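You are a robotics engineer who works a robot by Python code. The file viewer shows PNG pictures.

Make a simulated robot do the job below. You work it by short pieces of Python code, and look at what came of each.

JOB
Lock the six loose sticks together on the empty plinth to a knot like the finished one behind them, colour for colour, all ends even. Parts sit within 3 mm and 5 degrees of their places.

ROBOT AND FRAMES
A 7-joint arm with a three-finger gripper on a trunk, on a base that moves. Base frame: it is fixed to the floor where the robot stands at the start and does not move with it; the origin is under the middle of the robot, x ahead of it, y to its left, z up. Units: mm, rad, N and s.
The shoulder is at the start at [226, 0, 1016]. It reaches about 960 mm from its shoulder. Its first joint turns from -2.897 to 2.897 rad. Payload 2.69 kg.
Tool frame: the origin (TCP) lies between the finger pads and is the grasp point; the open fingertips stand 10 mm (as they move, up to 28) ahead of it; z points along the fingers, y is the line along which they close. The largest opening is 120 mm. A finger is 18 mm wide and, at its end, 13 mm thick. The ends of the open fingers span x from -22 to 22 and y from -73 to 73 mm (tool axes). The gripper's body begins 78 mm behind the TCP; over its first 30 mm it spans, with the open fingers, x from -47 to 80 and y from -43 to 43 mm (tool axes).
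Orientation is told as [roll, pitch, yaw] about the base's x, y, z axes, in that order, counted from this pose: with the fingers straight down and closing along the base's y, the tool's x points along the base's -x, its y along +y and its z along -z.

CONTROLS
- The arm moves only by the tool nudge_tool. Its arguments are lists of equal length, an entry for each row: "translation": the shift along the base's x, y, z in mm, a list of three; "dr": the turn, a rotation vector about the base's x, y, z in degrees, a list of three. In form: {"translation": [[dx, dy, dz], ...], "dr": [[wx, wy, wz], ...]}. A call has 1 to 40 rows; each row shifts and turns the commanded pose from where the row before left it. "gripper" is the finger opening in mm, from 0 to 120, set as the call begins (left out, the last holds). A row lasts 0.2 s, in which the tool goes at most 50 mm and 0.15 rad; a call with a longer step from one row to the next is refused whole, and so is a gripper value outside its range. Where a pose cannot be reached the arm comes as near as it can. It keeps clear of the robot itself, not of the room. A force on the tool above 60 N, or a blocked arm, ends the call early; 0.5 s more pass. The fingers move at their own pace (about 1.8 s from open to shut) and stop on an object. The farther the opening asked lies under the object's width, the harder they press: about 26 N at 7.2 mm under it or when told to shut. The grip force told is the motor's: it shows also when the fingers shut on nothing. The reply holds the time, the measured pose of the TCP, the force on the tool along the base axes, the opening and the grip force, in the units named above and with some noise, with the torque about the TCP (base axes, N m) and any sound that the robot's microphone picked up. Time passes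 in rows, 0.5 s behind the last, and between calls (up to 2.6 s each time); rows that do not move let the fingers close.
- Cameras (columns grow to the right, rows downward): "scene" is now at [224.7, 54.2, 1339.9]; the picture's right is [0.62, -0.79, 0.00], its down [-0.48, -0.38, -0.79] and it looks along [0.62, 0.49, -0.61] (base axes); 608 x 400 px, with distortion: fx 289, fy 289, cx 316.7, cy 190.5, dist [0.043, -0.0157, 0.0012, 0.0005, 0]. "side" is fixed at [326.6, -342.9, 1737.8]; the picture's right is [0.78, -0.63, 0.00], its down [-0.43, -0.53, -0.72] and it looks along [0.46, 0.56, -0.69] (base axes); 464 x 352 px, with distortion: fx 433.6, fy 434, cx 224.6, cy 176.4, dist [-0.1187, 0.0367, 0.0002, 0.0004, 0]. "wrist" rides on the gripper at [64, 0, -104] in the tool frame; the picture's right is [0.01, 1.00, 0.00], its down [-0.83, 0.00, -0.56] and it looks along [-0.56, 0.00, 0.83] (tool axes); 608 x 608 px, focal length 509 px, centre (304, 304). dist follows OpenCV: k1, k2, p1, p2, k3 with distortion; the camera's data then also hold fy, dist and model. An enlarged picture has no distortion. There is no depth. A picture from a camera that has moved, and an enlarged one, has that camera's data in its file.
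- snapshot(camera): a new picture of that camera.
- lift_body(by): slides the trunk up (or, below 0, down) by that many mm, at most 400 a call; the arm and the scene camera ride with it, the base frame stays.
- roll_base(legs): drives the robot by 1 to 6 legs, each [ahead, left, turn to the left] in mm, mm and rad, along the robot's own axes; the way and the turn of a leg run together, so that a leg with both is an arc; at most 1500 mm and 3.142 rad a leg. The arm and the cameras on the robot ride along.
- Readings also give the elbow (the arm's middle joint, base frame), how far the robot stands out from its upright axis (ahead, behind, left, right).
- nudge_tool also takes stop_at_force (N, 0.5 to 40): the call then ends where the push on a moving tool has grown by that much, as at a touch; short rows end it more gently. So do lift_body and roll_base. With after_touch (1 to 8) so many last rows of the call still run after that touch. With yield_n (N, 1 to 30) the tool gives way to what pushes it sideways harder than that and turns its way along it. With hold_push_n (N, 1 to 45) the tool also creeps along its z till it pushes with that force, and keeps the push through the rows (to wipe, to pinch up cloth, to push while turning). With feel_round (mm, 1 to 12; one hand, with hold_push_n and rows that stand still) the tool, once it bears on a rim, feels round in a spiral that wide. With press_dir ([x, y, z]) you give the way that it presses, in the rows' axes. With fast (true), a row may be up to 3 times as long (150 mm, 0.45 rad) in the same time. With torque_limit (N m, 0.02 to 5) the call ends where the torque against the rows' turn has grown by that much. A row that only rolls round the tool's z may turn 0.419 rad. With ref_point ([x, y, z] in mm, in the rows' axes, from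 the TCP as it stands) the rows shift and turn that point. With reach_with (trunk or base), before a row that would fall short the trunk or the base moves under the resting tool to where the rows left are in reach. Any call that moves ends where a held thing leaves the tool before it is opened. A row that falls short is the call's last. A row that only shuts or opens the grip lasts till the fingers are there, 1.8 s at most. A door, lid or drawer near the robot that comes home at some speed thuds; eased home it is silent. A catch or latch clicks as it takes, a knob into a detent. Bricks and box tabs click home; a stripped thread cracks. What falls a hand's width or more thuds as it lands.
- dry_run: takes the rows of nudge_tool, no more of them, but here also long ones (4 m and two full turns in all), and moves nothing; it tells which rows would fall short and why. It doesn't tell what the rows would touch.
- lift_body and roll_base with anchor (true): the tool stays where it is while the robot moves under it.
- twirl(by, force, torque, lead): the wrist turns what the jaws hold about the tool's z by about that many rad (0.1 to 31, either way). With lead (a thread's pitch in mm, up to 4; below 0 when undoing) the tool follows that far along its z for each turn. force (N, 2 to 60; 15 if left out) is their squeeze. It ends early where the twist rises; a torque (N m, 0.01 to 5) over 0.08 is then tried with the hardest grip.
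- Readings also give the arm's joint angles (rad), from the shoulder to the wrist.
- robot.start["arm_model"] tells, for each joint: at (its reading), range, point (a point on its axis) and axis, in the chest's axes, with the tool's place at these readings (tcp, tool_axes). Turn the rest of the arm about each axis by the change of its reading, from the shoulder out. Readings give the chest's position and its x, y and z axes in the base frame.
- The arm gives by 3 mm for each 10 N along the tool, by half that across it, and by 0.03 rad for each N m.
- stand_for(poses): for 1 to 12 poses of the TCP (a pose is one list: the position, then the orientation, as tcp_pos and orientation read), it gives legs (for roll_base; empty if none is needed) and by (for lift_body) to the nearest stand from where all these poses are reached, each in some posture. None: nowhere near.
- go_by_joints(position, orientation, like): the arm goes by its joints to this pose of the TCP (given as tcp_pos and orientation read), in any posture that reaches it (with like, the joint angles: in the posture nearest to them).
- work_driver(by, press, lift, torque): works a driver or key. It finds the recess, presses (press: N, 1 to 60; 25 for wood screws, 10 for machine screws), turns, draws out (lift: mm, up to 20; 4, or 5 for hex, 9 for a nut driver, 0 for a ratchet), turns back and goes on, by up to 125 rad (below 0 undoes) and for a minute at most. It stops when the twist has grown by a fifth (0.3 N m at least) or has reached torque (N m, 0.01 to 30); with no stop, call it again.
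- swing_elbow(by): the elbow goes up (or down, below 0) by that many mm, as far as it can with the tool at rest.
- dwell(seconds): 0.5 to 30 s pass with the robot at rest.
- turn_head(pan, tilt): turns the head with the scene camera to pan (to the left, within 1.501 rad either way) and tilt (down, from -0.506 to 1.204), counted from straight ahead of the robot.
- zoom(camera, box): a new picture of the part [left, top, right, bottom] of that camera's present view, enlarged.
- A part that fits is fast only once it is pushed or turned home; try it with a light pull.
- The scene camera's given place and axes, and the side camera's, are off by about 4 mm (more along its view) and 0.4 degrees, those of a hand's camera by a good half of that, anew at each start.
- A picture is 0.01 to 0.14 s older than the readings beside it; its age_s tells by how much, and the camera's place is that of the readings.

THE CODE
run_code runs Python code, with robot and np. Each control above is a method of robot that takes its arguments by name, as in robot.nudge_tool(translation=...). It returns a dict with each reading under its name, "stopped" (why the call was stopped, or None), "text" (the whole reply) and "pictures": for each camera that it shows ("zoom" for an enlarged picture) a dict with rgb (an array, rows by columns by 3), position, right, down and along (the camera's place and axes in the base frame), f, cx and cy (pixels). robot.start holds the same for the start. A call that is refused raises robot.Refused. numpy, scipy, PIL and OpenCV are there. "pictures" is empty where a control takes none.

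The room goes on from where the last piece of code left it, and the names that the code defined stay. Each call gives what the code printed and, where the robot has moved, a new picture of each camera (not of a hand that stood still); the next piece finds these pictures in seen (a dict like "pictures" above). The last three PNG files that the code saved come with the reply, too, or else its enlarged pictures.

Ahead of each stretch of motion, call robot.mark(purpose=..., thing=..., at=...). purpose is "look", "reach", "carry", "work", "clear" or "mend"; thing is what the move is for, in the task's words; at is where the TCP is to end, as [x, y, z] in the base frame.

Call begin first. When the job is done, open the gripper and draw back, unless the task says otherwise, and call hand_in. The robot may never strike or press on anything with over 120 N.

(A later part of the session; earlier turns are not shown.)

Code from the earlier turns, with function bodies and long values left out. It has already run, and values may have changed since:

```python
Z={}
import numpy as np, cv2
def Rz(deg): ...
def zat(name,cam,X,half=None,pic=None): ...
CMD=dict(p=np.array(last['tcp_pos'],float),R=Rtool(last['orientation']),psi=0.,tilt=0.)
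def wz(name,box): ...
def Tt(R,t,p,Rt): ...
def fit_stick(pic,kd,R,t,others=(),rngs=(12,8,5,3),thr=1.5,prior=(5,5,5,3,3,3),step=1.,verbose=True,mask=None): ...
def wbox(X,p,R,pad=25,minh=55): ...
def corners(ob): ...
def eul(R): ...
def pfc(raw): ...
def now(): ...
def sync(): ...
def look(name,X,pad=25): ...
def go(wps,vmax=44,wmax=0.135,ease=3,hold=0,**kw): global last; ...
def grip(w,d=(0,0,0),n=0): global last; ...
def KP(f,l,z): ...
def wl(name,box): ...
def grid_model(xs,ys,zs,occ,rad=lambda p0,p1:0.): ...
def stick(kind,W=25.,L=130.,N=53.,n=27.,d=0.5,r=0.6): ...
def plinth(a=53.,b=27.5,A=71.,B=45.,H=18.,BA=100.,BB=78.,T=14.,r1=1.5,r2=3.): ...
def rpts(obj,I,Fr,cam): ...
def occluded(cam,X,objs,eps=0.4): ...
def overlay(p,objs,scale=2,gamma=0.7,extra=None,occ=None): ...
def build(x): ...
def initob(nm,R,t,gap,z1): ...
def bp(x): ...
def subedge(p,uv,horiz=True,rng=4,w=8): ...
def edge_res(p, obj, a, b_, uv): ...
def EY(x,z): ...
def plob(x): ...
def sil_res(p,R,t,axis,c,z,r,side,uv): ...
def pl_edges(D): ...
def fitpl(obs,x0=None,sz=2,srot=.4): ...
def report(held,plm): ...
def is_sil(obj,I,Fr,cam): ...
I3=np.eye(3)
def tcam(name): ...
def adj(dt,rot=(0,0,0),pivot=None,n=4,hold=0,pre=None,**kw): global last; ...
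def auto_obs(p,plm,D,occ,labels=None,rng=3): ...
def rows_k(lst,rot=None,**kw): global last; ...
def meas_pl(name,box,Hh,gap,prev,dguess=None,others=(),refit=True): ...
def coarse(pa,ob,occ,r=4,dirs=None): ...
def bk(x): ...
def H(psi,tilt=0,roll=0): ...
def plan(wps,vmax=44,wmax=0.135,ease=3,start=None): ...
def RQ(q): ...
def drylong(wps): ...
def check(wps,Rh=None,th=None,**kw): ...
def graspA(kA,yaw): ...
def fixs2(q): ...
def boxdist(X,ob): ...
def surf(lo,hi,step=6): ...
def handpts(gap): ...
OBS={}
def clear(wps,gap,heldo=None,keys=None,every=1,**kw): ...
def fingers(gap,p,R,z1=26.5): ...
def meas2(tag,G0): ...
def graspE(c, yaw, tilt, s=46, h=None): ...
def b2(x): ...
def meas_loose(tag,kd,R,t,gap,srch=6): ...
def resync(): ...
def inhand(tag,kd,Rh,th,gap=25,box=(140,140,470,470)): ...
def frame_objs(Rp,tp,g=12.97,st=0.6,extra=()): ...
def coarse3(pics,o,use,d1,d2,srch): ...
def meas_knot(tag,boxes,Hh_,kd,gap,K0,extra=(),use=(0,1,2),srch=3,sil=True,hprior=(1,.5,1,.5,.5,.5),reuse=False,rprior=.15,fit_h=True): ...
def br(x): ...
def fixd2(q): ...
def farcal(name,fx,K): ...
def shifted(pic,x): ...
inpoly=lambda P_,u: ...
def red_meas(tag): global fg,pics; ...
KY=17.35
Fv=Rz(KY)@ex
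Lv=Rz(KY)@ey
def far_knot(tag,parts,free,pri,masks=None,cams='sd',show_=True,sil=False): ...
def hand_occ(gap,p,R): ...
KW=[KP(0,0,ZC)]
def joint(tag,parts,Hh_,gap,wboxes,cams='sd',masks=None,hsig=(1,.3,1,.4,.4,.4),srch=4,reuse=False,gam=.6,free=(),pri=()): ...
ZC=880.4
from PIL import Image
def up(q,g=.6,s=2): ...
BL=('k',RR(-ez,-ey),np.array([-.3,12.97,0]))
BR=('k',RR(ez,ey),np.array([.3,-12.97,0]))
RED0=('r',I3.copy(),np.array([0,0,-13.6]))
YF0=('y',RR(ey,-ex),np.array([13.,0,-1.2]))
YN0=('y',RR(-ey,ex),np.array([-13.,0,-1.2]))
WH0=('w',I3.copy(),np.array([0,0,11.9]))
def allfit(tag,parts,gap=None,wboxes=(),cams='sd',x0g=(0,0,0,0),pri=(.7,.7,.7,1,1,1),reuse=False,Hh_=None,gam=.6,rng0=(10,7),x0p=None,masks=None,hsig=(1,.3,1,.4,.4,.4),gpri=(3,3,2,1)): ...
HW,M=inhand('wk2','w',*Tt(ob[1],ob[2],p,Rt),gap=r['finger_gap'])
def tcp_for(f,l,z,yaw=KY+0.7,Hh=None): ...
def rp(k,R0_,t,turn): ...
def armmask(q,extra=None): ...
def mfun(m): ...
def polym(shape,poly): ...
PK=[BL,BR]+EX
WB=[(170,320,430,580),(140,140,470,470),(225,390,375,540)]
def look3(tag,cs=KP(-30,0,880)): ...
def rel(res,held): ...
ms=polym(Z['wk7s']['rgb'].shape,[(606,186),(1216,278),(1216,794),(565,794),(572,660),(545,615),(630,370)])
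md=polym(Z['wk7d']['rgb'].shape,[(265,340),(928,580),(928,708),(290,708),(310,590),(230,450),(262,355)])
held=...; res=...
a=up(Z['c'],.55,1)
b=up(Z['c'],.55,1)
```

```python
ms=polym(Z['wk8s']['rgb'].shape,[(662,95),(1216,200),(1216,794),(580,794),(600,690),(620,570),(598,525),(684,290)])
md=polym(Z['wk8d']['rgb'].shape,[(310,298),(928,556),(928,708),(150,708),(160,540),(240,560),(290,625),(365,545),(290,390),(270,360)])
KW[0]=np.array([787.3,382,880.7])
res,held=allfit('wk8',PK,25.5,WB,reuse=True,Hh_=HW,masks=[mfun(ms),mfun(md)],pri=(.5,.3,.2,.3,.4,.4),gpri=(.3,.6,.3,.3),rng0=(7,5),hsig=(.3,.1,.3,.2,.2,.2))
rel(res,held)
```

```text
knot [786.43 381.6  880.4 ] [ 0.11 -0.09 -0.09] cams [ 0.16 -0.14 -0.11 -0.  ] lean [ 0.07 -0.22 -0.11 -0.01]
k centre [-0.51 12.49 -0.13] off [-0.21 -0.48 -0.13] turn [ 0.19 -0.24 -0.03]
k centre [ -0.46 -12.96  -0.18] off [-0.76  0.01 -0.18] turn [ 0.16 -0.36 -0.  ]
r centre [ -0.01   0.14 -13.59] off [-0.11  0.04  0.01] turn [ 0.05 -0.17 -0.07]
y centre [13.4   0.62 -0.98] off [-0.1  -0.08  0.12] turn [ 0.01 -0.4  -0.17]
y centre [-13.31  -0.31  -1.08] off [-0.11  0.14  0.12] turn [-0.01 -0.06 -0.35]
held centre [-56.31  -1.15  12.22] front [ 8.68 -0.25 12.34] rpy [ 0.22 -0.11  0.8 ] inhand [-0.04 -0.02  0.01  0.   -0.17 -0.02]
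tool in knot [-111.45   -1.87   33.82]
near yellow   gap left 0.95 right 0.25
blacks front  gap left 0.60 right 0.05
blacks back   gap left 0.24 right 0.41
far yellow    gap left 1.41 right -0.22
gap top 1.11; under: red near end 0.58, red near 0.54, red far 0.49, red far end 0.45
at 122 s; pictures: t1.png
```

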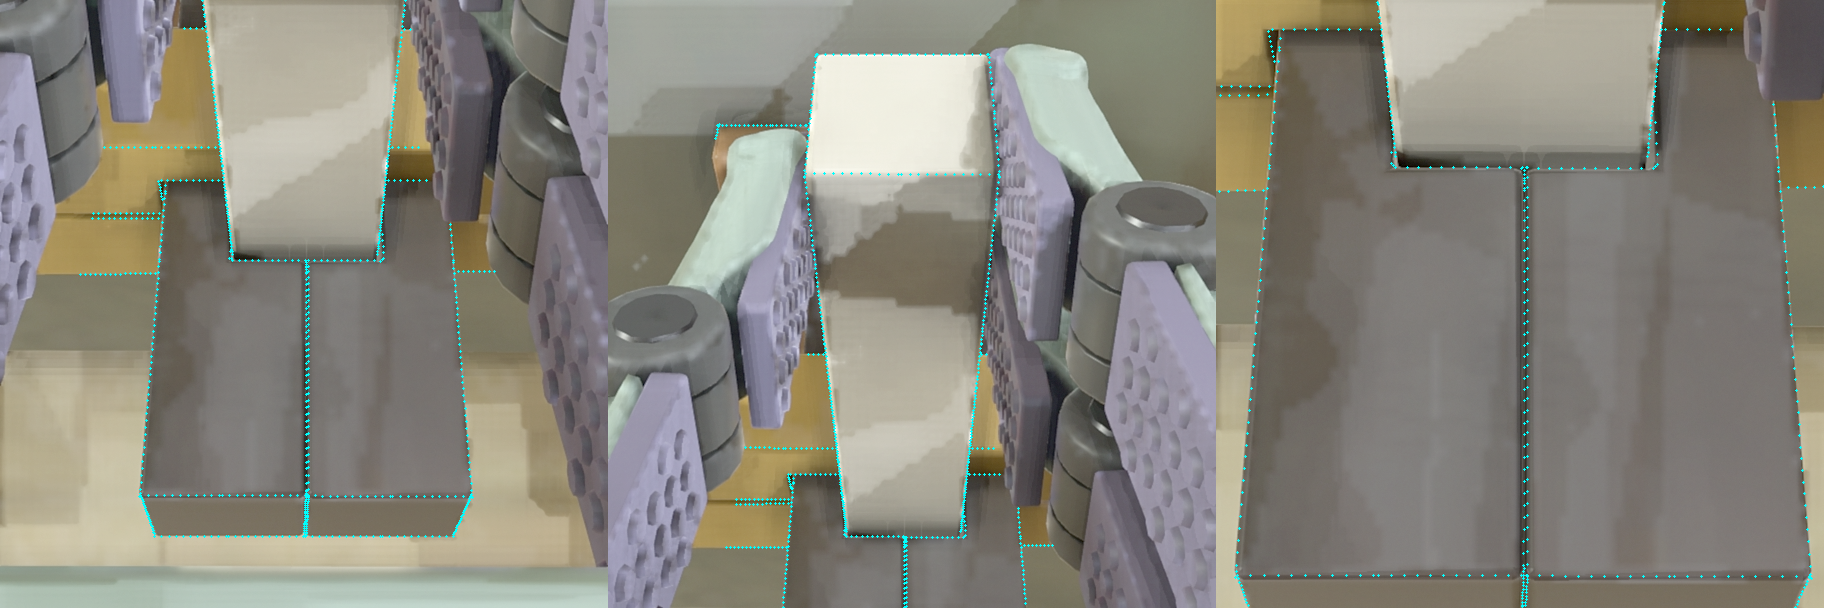

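```python
r=rows_k([(0.8,0.35,0.15),(1.2,0.2,0.1),(2.5,0.05,0),(3,0.03,0),(3,0.03,0)],stop_at_force=2)
look3('wk9')
```

```text
t 123.9 stopped None tcp [691.4 349.9 913.9] off cmd [-1.05 -0.98  0.75] [-0.02  0.23  0.02] F [-0.5, -0.4, 1.1] M [-0.02, 0.02, -0.02] gap 25.5 26.1 q [0.286, 1.848, -1.354, 2.176, 1.607, -1.592, 1.604] elbow [717.3, -21.8, 1121.2] chest [275.4, 40.7, 1014.9]
["joints allow a turn about the tool's z of: [1.396, -4.538]"]
at 124 s; pictures: scene, wrist, side
```

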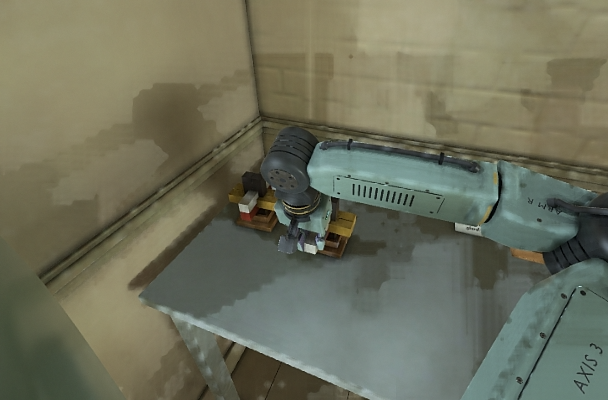

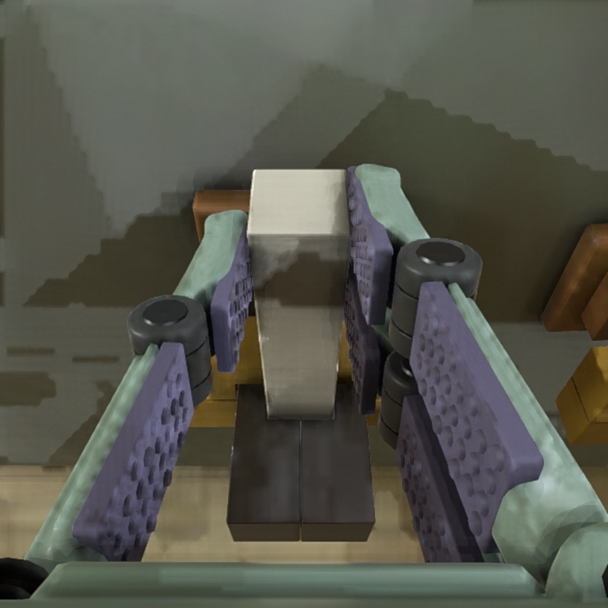

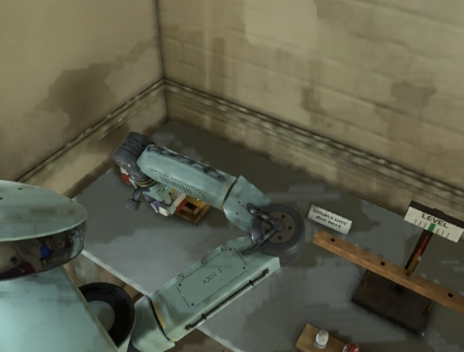

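View /workdir/runs/start0/t3.png

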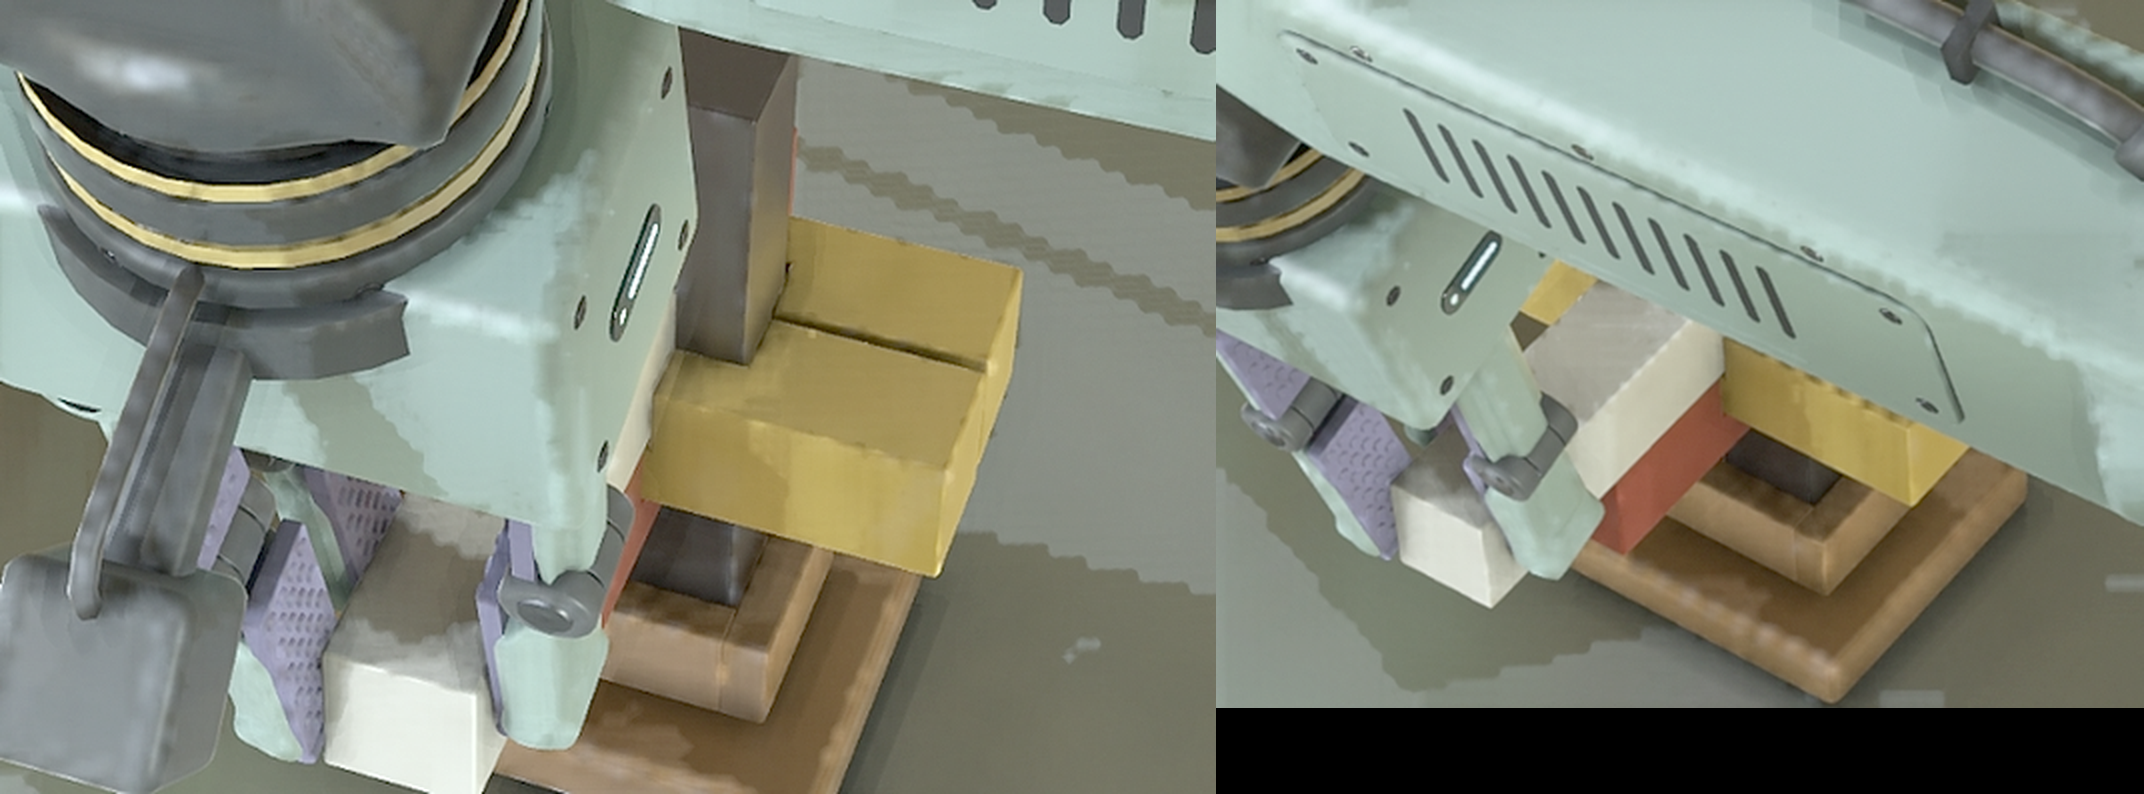

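```python
ms=polym(Z['wk9s']['rgb'].shape,[(692,42),(1216,150),(1216,794),(330,794),(335,640),(470,660),(495,760),(590,765),(625,630),(645,510),(625,475),(708,230)])
md=polym(Z['wk9d']['rgb'].shape,[(345,270),(928,535),(928,708),(185,708),(190,500),(275,520),(325,590),(400,515),(325,360),(310,330)])
res,held=allfit('wk9',PK,25.5,WB,reuse=True,Hh_=HW,masks=[mfun(ms),mfun(md)],pri=(.5,.3,.2,.3,.4,.4),gpri=(.3,.6,.3,.3),rng0=(7,5),hsig=(.3,.1,.3,.2,.2,.2))
rel(res,held)
```

```text
knot [788.05 381.87 880.41] [ 0.03 -0.03 -0.16] cams [ 0.19 -0.06 -0.09 -0.01] lean [ 0.02 -0.11 -0.08 -0.07]
k centre [-0.43 12.65 -0.18] off [-0.13 -0.32 -0.18] turn [ 0.07 -0.13  0.11]
k centre [ -0.09 -12.89  -0.29] off [-0.39  0.08 -0.29] turn [ 0.15 -0.28  0.2 ]
r centre [  0.04   0.16 -13.66] off [-0.06  0.06 -0.06] turn [-0.01 -0.05 -0.07]
y centre [13.6   0.5  -1.08] off [ 0.1  -0.2   0.02] turn [-0.03 -0.41 -0.15]
y centre [-13.24  -0.22  -1.09] off [-0.04  0.23  0.11] turn [-0.15  0.13 -0.43]
held centre [-45.07  -0.88  12.38] front [19.92  0.01 12.44] rpy [ 0.15 -0.05  0.79] inhand [-0.08 -0.03  0.11  0.01 -0.17 -0.03]
tool in knot [-100.26   -1.54   34.11]
near yellow   gap left 0.96 right 0.24
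blacks front  gap left 0.64 right 0.13
blacks back   gap left 0.34 right 0.39
far yellow    gap left 1.19 right 0.01
gap top 0.90; under: red near end 0.67, red near 0.68, red far 0.68, red far end 0.68
at 124 s; pictures: t1.png
```

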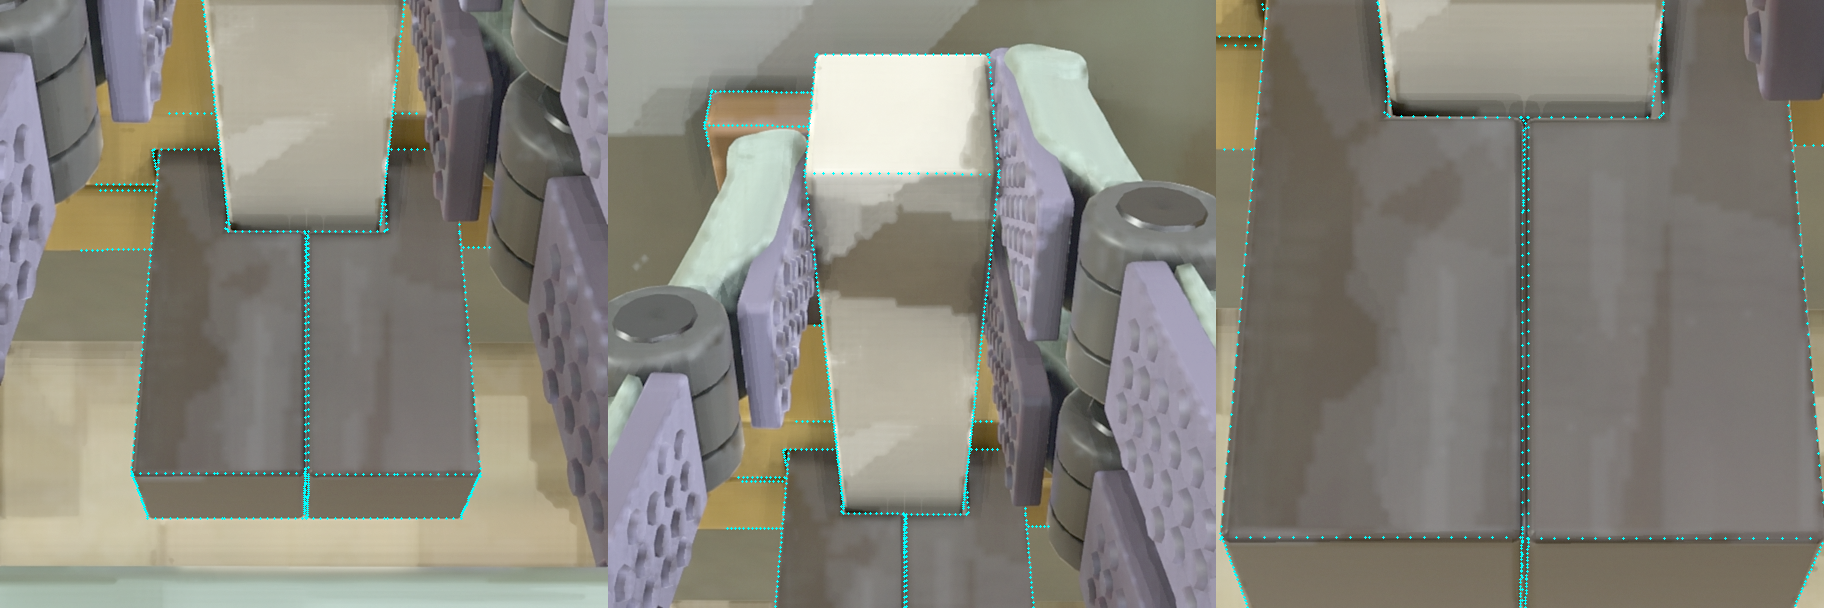

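```python
st=[2.5,4.8,4.8,4.8,4.8,4.8,4.8,4.8,4.5,3,1.4]
r=rows_k([(s,0.028*s,0.007*s) for s in st],stop_at_force=2.5)
WB2=[(160,240,440,520),(140,140,470,470)]
for i,b_ in enumerate(WB2): wz('wk10w%d'%i,list(b_))
cs=KP(-20,0,880);zat('wk10s','scene',cs,50);zat('wk10d','side',cs,38)
Image.fromarray(np.hstack([up(Z['wk10s']),np.pad(up(Z['wk10d']),((0,up(Z['wk10s']).shape[0]-up(Z['wk10d']).shape[0]),(0,0),(0,0)))])).save('t3.png')
```

```text
t 126.4 stopped None tcp [733.8 363.9 914.5] off cmd [-1.23 -1.61  1.03] [-0.09  0.09 -0.13] F [-0.3, -1.8, 0.9] M [-0.06, 0.02, -0.09] gap 25.5 25.6 q [0.265, 1.84, -1.389, 2.049, 1.58, -1.576, 1.496] elbow [720.3, -14.6, 1113.7] chest [275.3, 40.6, 1014.5]
["joints allow a turn about the tool's z of: [1.396, -4.363]"]
at 126 s; pictures: scene, wrist, side
```

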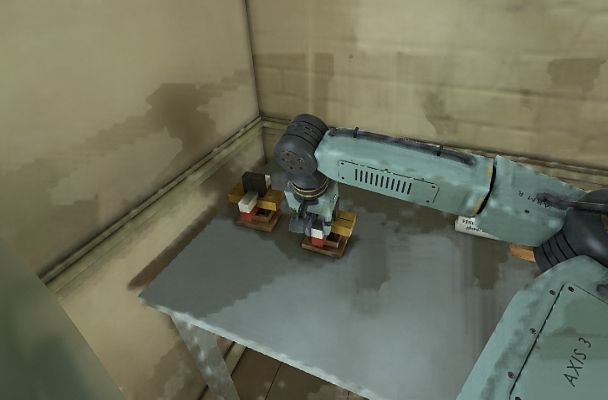

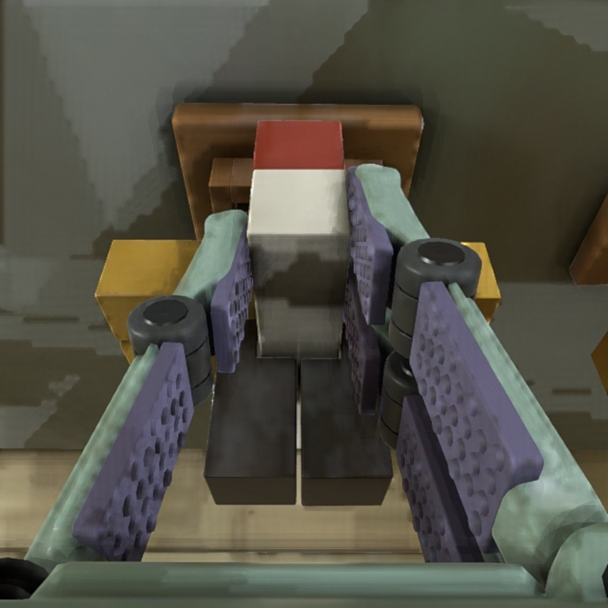

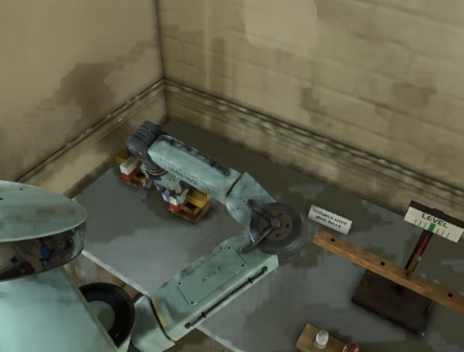

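View /workdir/runs/start0/t3.png

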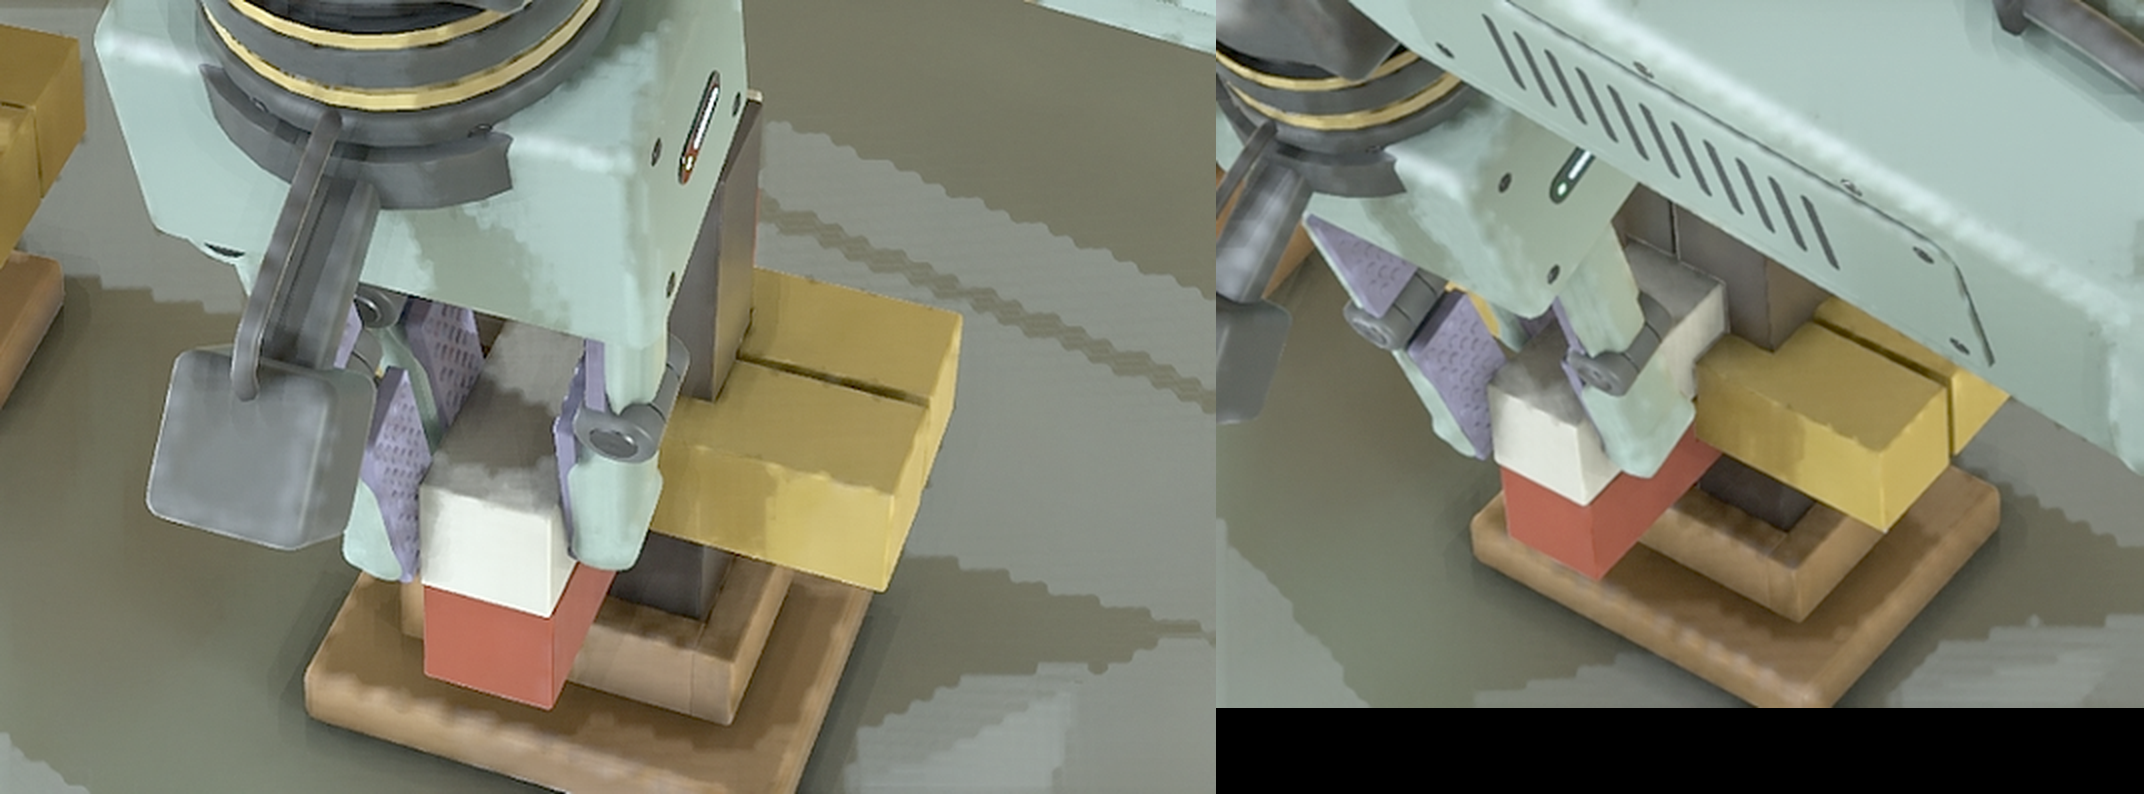

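```python
ms=polym(Z['wk10s']['rgb'].shape,[(760,85),(1216,100),(1216,794),(280,794),(300,600),(425,590),(425,470),(545,490),(560,580),(640,585),(672,480),(700,370),(682,310),(758,130)])
md=polym(Z['wk10d']['rgb'].shape,[(430,200),(928,500),(928,708),(240,708),(250,480),(283,470),(283,375),(365,405),(410,490),(455,485),(490,400),(460,310),(415,235)])
x0p=np.zeros((5,6));x0p[0]=[0,.8,0,-.6,0,0]
res,held=allfit('wk10',PK,25.5,WB2,reuse=True,Hh_=HW,masks=[mfun(ms),mfun(md)],pri=(.7,.7,.4,.7,.7,.7),gpri=(.5,1,.5,.4),rng0=(8,6),hsig=(.3,.1,.3,.2,.2,.2),x0p=x0p)
rel(res,held)
```

```text
knot [788.05 380.55 880.1 ] [-0.01 -0.21  0.01] cams [ 0.08 -0.09 -0.02 -0.11] lean [-0.18  0.03 -0.02 -0.02]
k centre [ 0.1  12.88 -0.16] off [ 0.4  -0.09 -0.16] turn [-0.54  0.13  0.66]
k centre [ -0.64 -12.84  -0.1 ] off [-0.94  0.13 -0.1 ] turn [ 0.17 -0.07  0.12]
r centre [ -0.     0.47 -13.57] off [-0.1   0.37  0.03] turn [-0.45  0.42 -0.18]
y centre [13.73  0.7  -1.06] off [ 0.23 -0.    0.04] turn [-0.24 -0.38 -0.1 ]
y centre [-13.15   0.05  -1.15] off [0.05 0.5  0.05] turn [-0.3   0.57 -0.33]
held centre [-1.22  0.54 12.64] front [63.78  1.2  12.5 ] rpy [0.15 0.12 0.58] inhand [-0.08 -0.04  0.21 -0.04 -0.17 -0.05]
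tool in knot [-56.37   0.12  34.64]
near yellow   gap left 0.32 right 0.88
blacks front  gap left 0.04 right 0.92
blacks back   gap left 0.08 right 1.13
far yellow    gap left 0.63 right 0.56
gap top 0.85; under: red near end 0.47, red near 0.67, red far 0.95, red far end 1.16
at 126 s; pictures: t1.png
```

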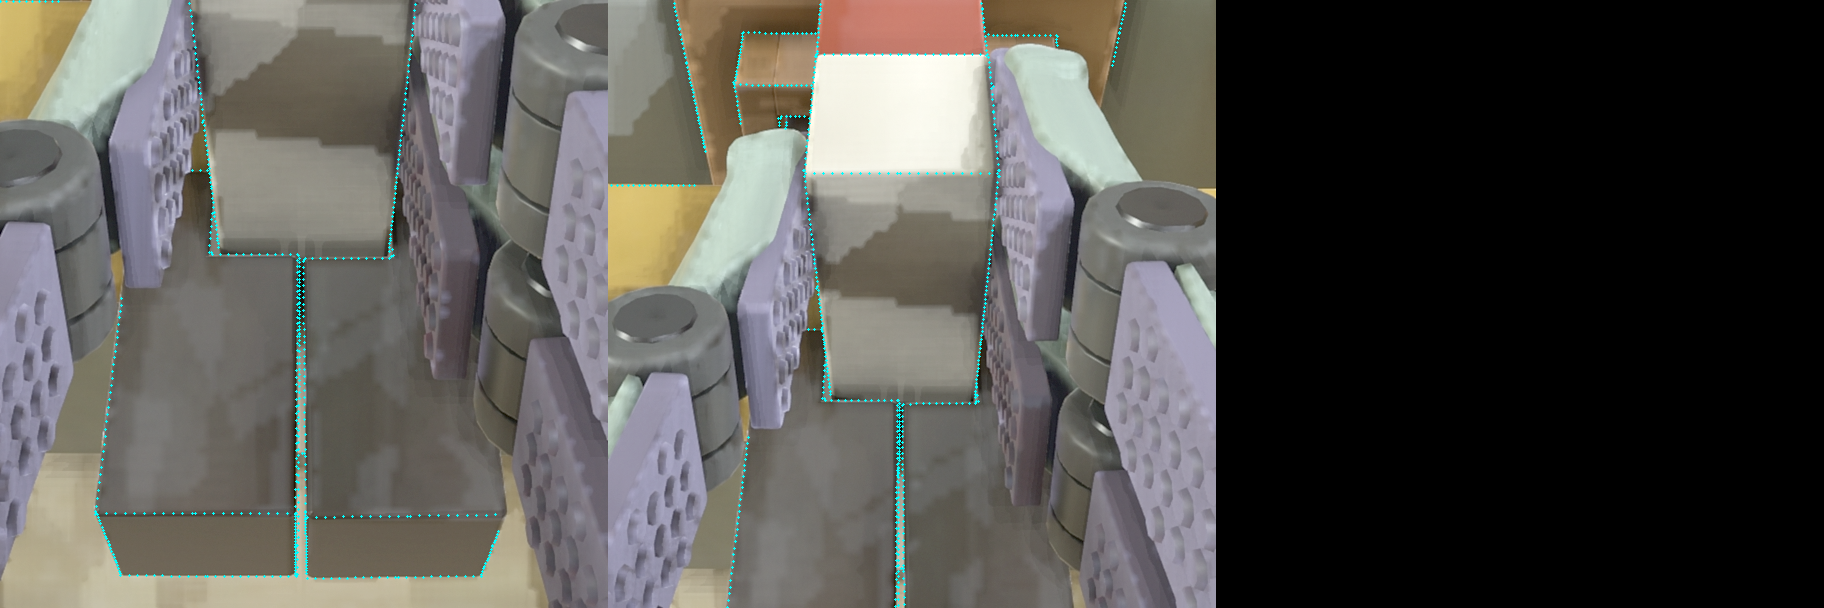

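```python
r=rows_k([(0.6,-0.3,-0.25),(0.6,-0.25,-0.25)],stop_at_force=3)
for i,b_ in enumerate(WB2): wz('wk11w%d'%i,list(b_))
zat('wk11s','scene',cs,50);zat('wk11d','side',cs,38)
res,held=allfit('wk11',PK,25.5,WB2,reuse=True,Hh_=HW,masks=[mfun(ms),mfun(md)],pri=(.7,.7,.4,.7,.7,.7),gpri=(.5,1,.5,.4),rng0=(8,6),hsig=(.3,.1,.3,.2,.2,.2),x0p=x0p*.6)
rel(res,held)
if abs(held[1][0]-res[2][2][0])<0.8:
    p,Rt=now();robot.mark(purpose='clear',thing='white key stick',at=list(map(float,p)))
    r=grip(50,(0,0,0),0)
```

```text
t 127.3 stopped None tcp [734.6 365.  914.3] off cmd [-1.74 -0.34  1.33] [-0.09  0.09 -0.13] F [-0.3, -0.5, -0.1] M [-0.05, 0.01, -0.07] gap 25.5 25.6 q [0.264, 1.838, -1.391, 2.046, 1.578, -1.576, 1.492] elbow [721.6, -11.9, 1115.7] chest [275.4, 40.6, 1014.5]
["joints allow a turn about the tool's z of: [1.571, -4.363]"]
knot [786.86 380.44 879.92] [ 0.14 -0.24 -0.11] cams [ 0.13 -0.1   0.01 -0.15] lean [-0.28  0.07 -0.09  0.04]
k centre [-0.07 13.35 -0.04] off [ 0.23  0.38 -0.04] turn [-0.74  0.38  1.02]
k centre [ -0.53 -12.9   -0.04] off [-0.83  0.07 -0.04] turn [ 0.05 -0.19 -0.03]
r centre [ -0.06   0.59 -13.57] off [-0.16  0.49  0.03] turn [-0.32  0.92 -0.27]
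y centre [13.71  0.75 -0.95] off [0.21 0.05 0.15] turn [-0.3  -0.3  -0.33]
y centre [-13.12   0.37  -1.08] off [0.08 0.82 0.12] turn [-0.43  0.55 -0.62]
held centre [ 1.07  0.98 12.78] front [66.06  1.75 12.66] rpy [0.13 0.11 0.68] inhand [-0.09 -0.02  0.28 -0.05 -0.17 -0.08]
tool in knot [-54.12   0.48  34.83]
near yellow   gap left 0.35 right 0.84
blacks front  gap left 0.08 right 1.31
blacks back   gap left 0.23 right 1.63
far yellow    gap left 0.26 right 0.94
gap top 0.78; under: red near end 0.04, red near 0.59, red far 1.33, red far end 1.88
at 127 s; pictures: scene, wrist, side, t1.png
```

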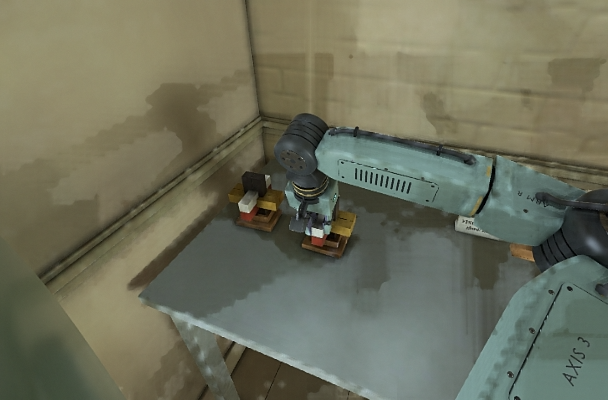

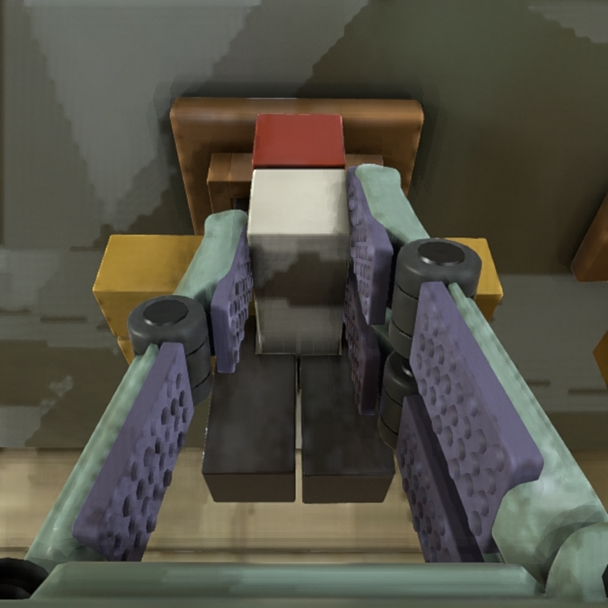

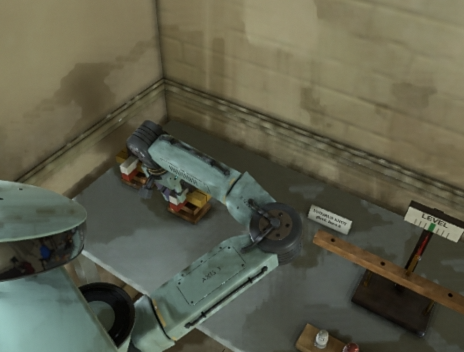

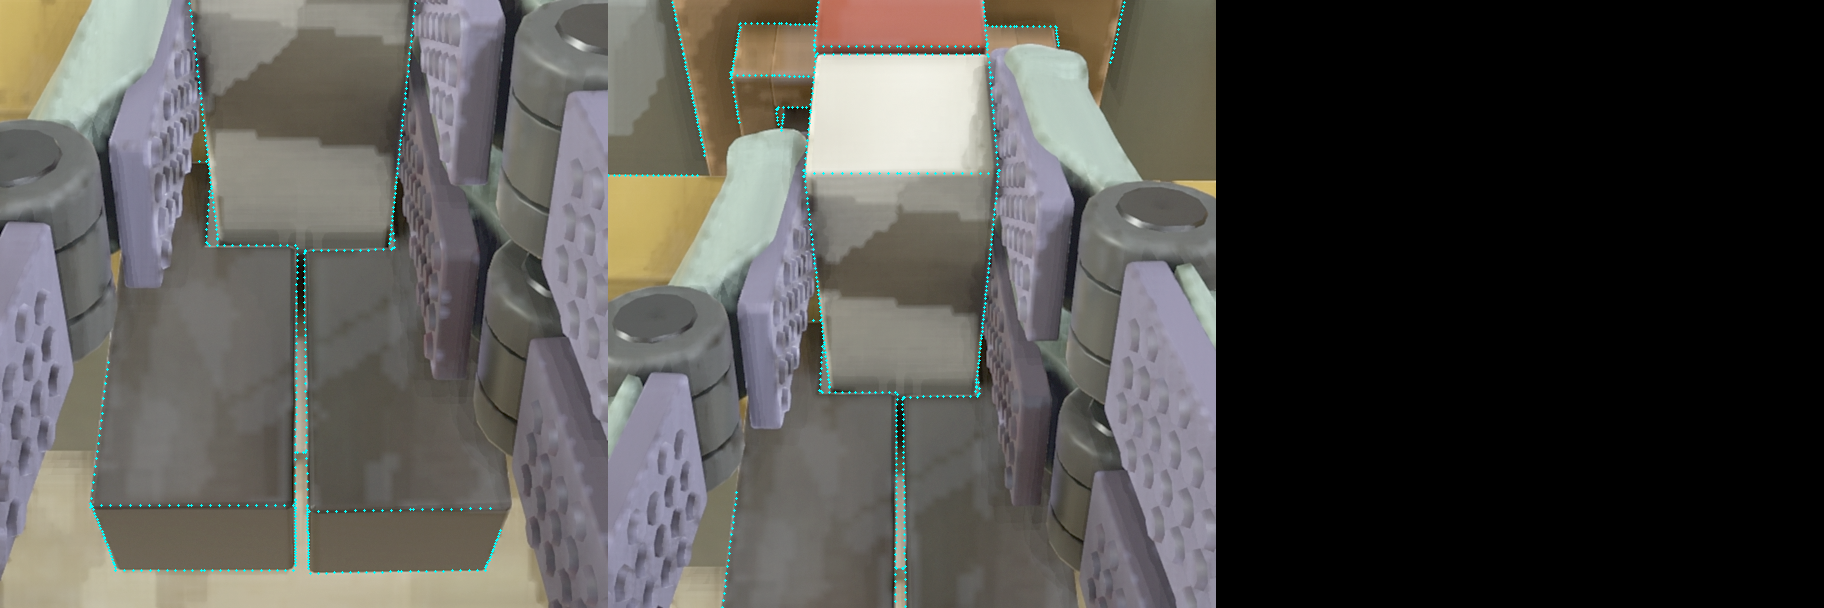

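```python
r=rows_k([(-0.5,-0.4,-0.2),(-0.5,-0.4,-0.2)],stop_at_force=3)
for i,b_ in enumerate(WB2): wz('wk12w%d'%i,list(b_))
zat('wk12s','scene',cs,50);zat('wk12d','side',cs,38)
res,held=allfit('wk12',PK,25.5,WB2,reuse=True,Hh_=HW,masks=[mfun(ms),mfun(md)],pri=(.7,.7,.4,.7,.7,.7),gpri=(.5,1,.5,.4),rng0=(8,6),hsig=(.3,.1,.3,.2,.2,.2),x0p=x0p*.6)
rel(res,held)
```

```text
t 127.8 stopped None tcp [734.1 364.  913.8] off cmd [-1.52 -0.28  1.23] [-0.04  0.11 -0.  ] F [0.4, -0.1, -1.3] M [-0.03, 0.0, -0.05] gap 25.5 26.2 q [0.267, 1.838, -1.389, 2.051, 1.576, -1.574, 1.494] elbow [719.3, -16.2, 1113.9] chest [275.8, 41.4, 1014.5]
["joints allow a turn about the tool's z of: [1.396, -4.363]"]
knot [786.43 381.29 880.72] [ 0.09 -0.23  0.05] cams [ 0.07 -0.04  0.01 -0.14] lean [-0.09 -0.13  0.01  0.04]
k centre [-0.28 12.74 -0.06] off [ 0.02 -0.23 -0.06] turn [-0.56  0.05  0.81]
k centre [ -0.97 -12.94   0.03] off [-1.27  0.03  0.03] turn [ 0.25 -0.29  0.22]
r centre [ -0.17   0.33 -13.53] off [-0.27  0.23  0.07] turn [-0.29  0.68 -0.16]
y centre [13.52  0.49 -0.97] off [ 0.02 -0.21  0.13] turn [-0.1  -0.54 -0.12]
y centre [-13.31   0.03  -1.16] off [-0.11  0.48  0.04] turn [-0.18  0.34 -0.36]
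held centre [ 0.63  0.47 12.76] front [65.63  1.21 12.79] rpy [ 0.28 -0.03  0.65] inhand [-0.06 -0.02  0.2  -0.04 -0.2  -0.07]
tool in knot [-54.55  -0.07  34.64]
near yellow   gap left 0.41 right 0.79
blacks front  gap left -0.03 right 0.96
blacks back   gap left 0.04 right 1.15
far yellow    gap left 0.49 right 0.71
gap top 0.84; under: red near end 0.08, red near 0.57, red far 1.22, red far end 1.71
at 128 s; pictures: scene, wrist, side, t1.png
```

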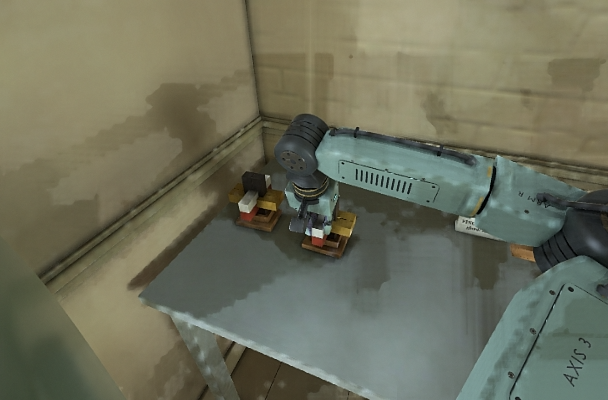

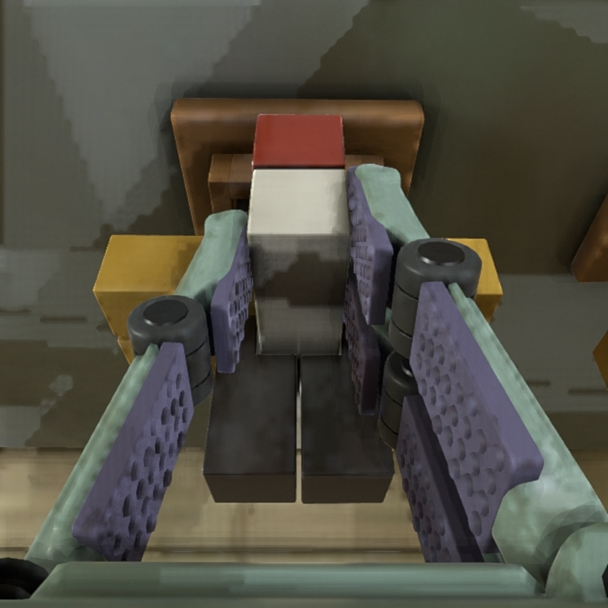

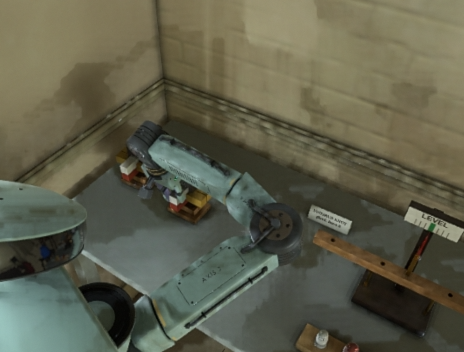

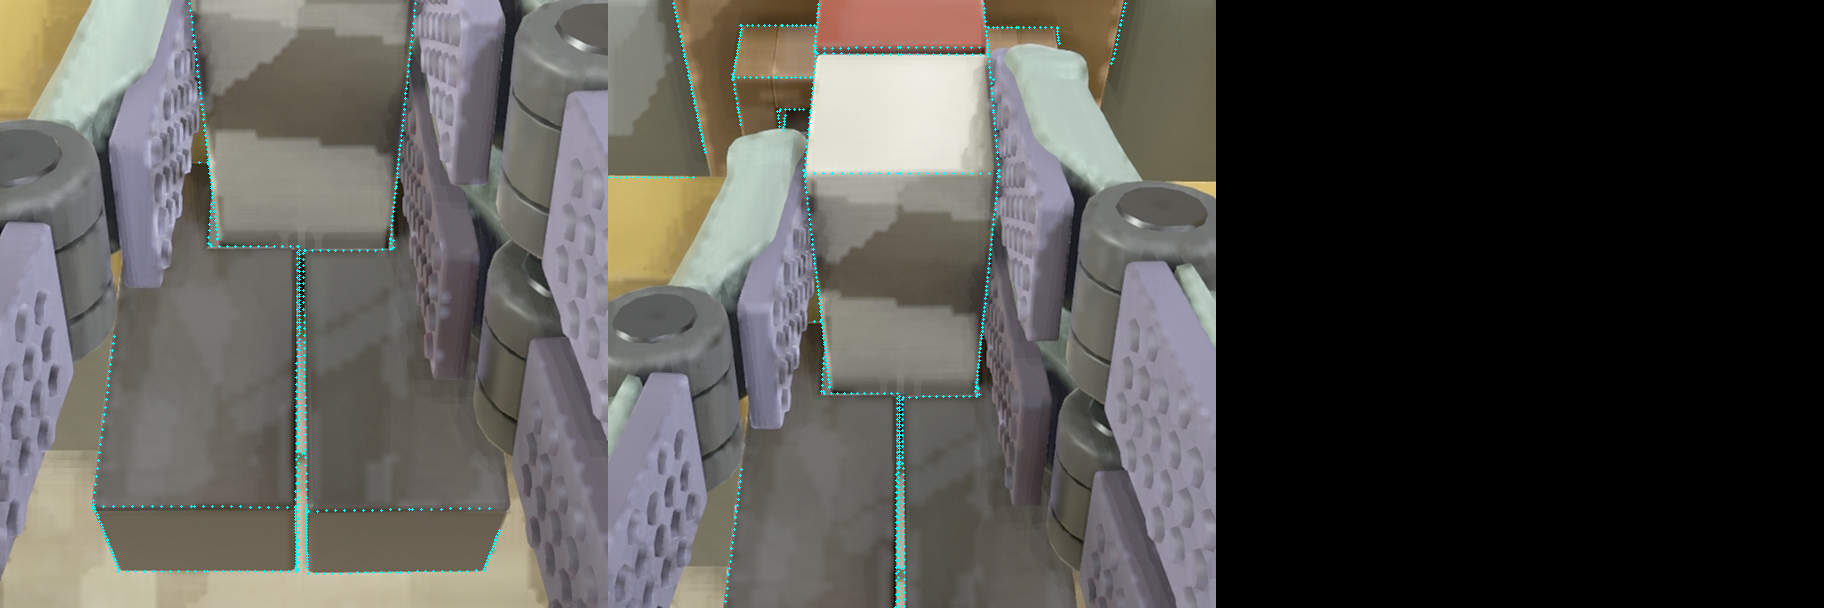

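```python
p,Rt=now();robot.mark(purpose='clear',thing='white key stick',at=list(map(float,p)))
r=grip(50,(0,0,0),0)
resync();CMD.update(psi=KY+.9,tilt=18,roll=0)
OBS['knot']=frame_objs(Rz(KY),KP(0,0,ZC),extra=[RED0,YF0,YN0,WH0]);OBS.pop('white',None)
p0=CMD['p'];zt=H(KY,18)[:,2]
END=KP(-125,-150,1000)
wps=[(p0-42*zt,KY+.9,18),(p0-75*zt-12*Fv-35*Lv,KY+.9,18),(END,KY+8,18)]
clear(wps,50,None,['knot','model','beam','table'],vmax=36)
```

```text
t 128.6 stopped None tcp [734.1 364.7 913.4] off cmd [-1.52  0.42  0.83] [-0.04  0.11 -0.  ] F [0.8, 0.7, 0.7] M [-0.01, 0.03, -0.02] gap 49.9 0.1 q [0.267, 1.836, -1.391, 2.051, 1.574, -1.574, 1.494] elbow [717.4, -16.8, 1112.9] chest [275.8, 41.4, 1014.6]
['mean force: [0.39, -0.01, -0.21]', "joints allow a turn about the tool's z of: [1.396, -4.363]"]
keys ['knot', 'model', 'beam', 'table']
[731. 364. 923.  18.  18.   0.] hand [11, 99, 330, 91]
[725. 362. 943.  18.  18.   0.] hand [15, 105, 333, 110]
[717. 350. 969.  18.  18.   0.] hand [35, 127, 330, 136]
[711. 323. 984.  18.  18.   0.] hand [51, 158, 311, 151]
[711. 293. 991.  19.  18.   0.] hand [63, 188, 287, 159]
[711. 263. 996.  20.  18.   0.] hand [79, 217, 263, 164]
[712. 232. 999.  23.  18.   0.] hand [101, 247, 239, 167]
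[ 712.  211. 1000.   24.   18.    0.] hand [117, 266, 224, 167]
[ 712.  201. 1000.   25.   18.    0.] hand [124, 276, 217, 167]
9 every row is in reach
at 129 s; pictures: scene, wrist, side
```

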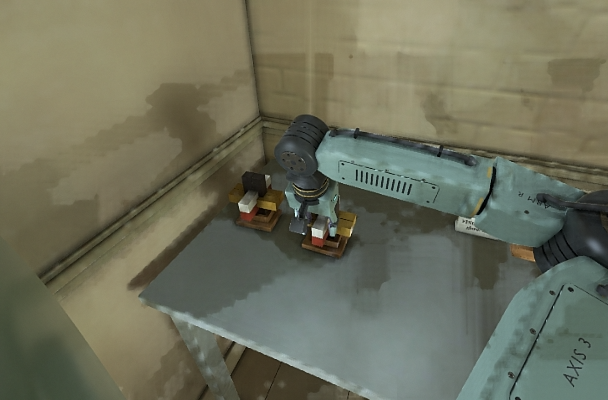

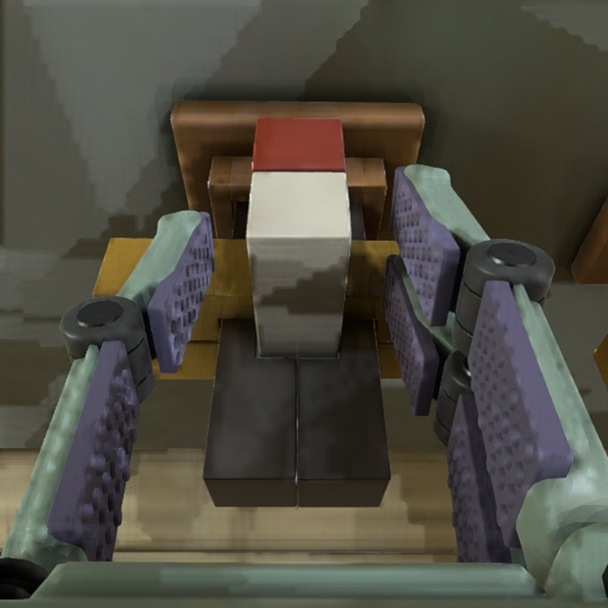

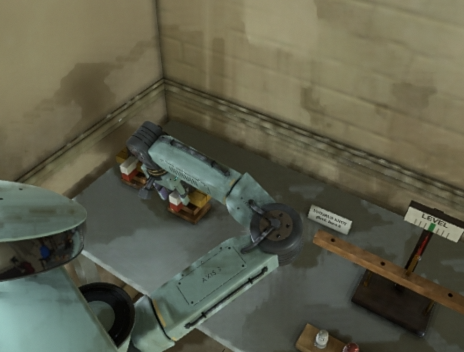

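```python
P6=[('k',BL[1],np.array([0,13.,0])),('k',BR[1],np.array([0,-13.,0])),('r',I3,np.array([0,0,-13.])),('y',YF0[1],np.array([13.,0,0])),('y',YN0[1],np.array([-13.,0,0])),('w',I3,np.array([0,0,13.]))]
x6=np.zeros((6,6));x6[2,2]=-.6;x6[3,2]=x6[4,2]=-1.1;x6[5]=[.6,.4,-1.1,0,0,.6]
WB3=[(80,80,520,520),(180,100,420,340),(180,290,420,530)]
for i,b_ in enumerate(WB3): wz('f1w%d'%i,list(b_))
zat('f1s','scene',cs,50);zat('f1d','side',cs,38)
ms2=ms.copy();ms2[:300,:350]=1;md2=md.copy();md2[:250,:260]=1
res,_=allfit('f1',P6,50,WB3,reuse=True,masks=[mfun(ms2),mfun(md2)],pri=(1,1,1,1,1,1),gpri=(.5,.5,.5,.4),rng0=(8,6),x0p=x6)
robot.mark(purpose='clear',thing='finished knot',at=list(map(float,END)))
r=go(wps,vmax=34)
```

```text
knot [788.   380.85 879.22] [-0.01  0.1  -0.08] cams [ 0.01  0.06  0.01 -0.02] lean [ 0.08 -0.22  0.34  0.06]
k centre [-1.57 12.65  0.84] off [-1.57 -0.35  0.84] turn [ 0.35 -0.23  0.51]
k centre [ -1.07 -12.83   0.51] off [-1.07  0.17  0.51] turn [ 0.32 -0.35  0.16]
r centre [  0.2    0.31 -13.64] off [ 0.2   0.31 -0.64] turn [0.04 0.88 0.67]
y centre [13.15 -0.   -0.03] off [ 0.15 -0.   -0.03] turn [ 0.17 -0.28  1.01]
y centre [-13.63  -0.21  -0.21] off [-0.63 -0.21 -0.21] turn [0.47 0.16 0.43]
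w centre [-0.11  0.17 13.44] off [-0.11  0.17  0.44] turn [ 0.15 -0.56  0.49]
tool in knot [-55.71  -0.05  33.93]
t 130.8 stopped None tcp [711.8 200.8 999.2] off cmd [-0.32 -0.05 -0.8 ] [ 0.39  0.07 -0.07] F [-0.1, -0.1, 0.2] M [0.02, -0.01, -0.01] gap 49.9 0.1 q [0.761, 1.787, -0.997, 2.285, 1.829, -1.71, 1.162] elbow [648.1, -176.5, 1111.0] chest [276.7, 39.9, 1015.3]
["joints allow a turn about the tool's z of: [1.92, -4.189]"]
  off internal [-0.32 -0.05 -0.8 ] rows 9
at 131 s; pictures: scene, wrist, side, t1.png
```

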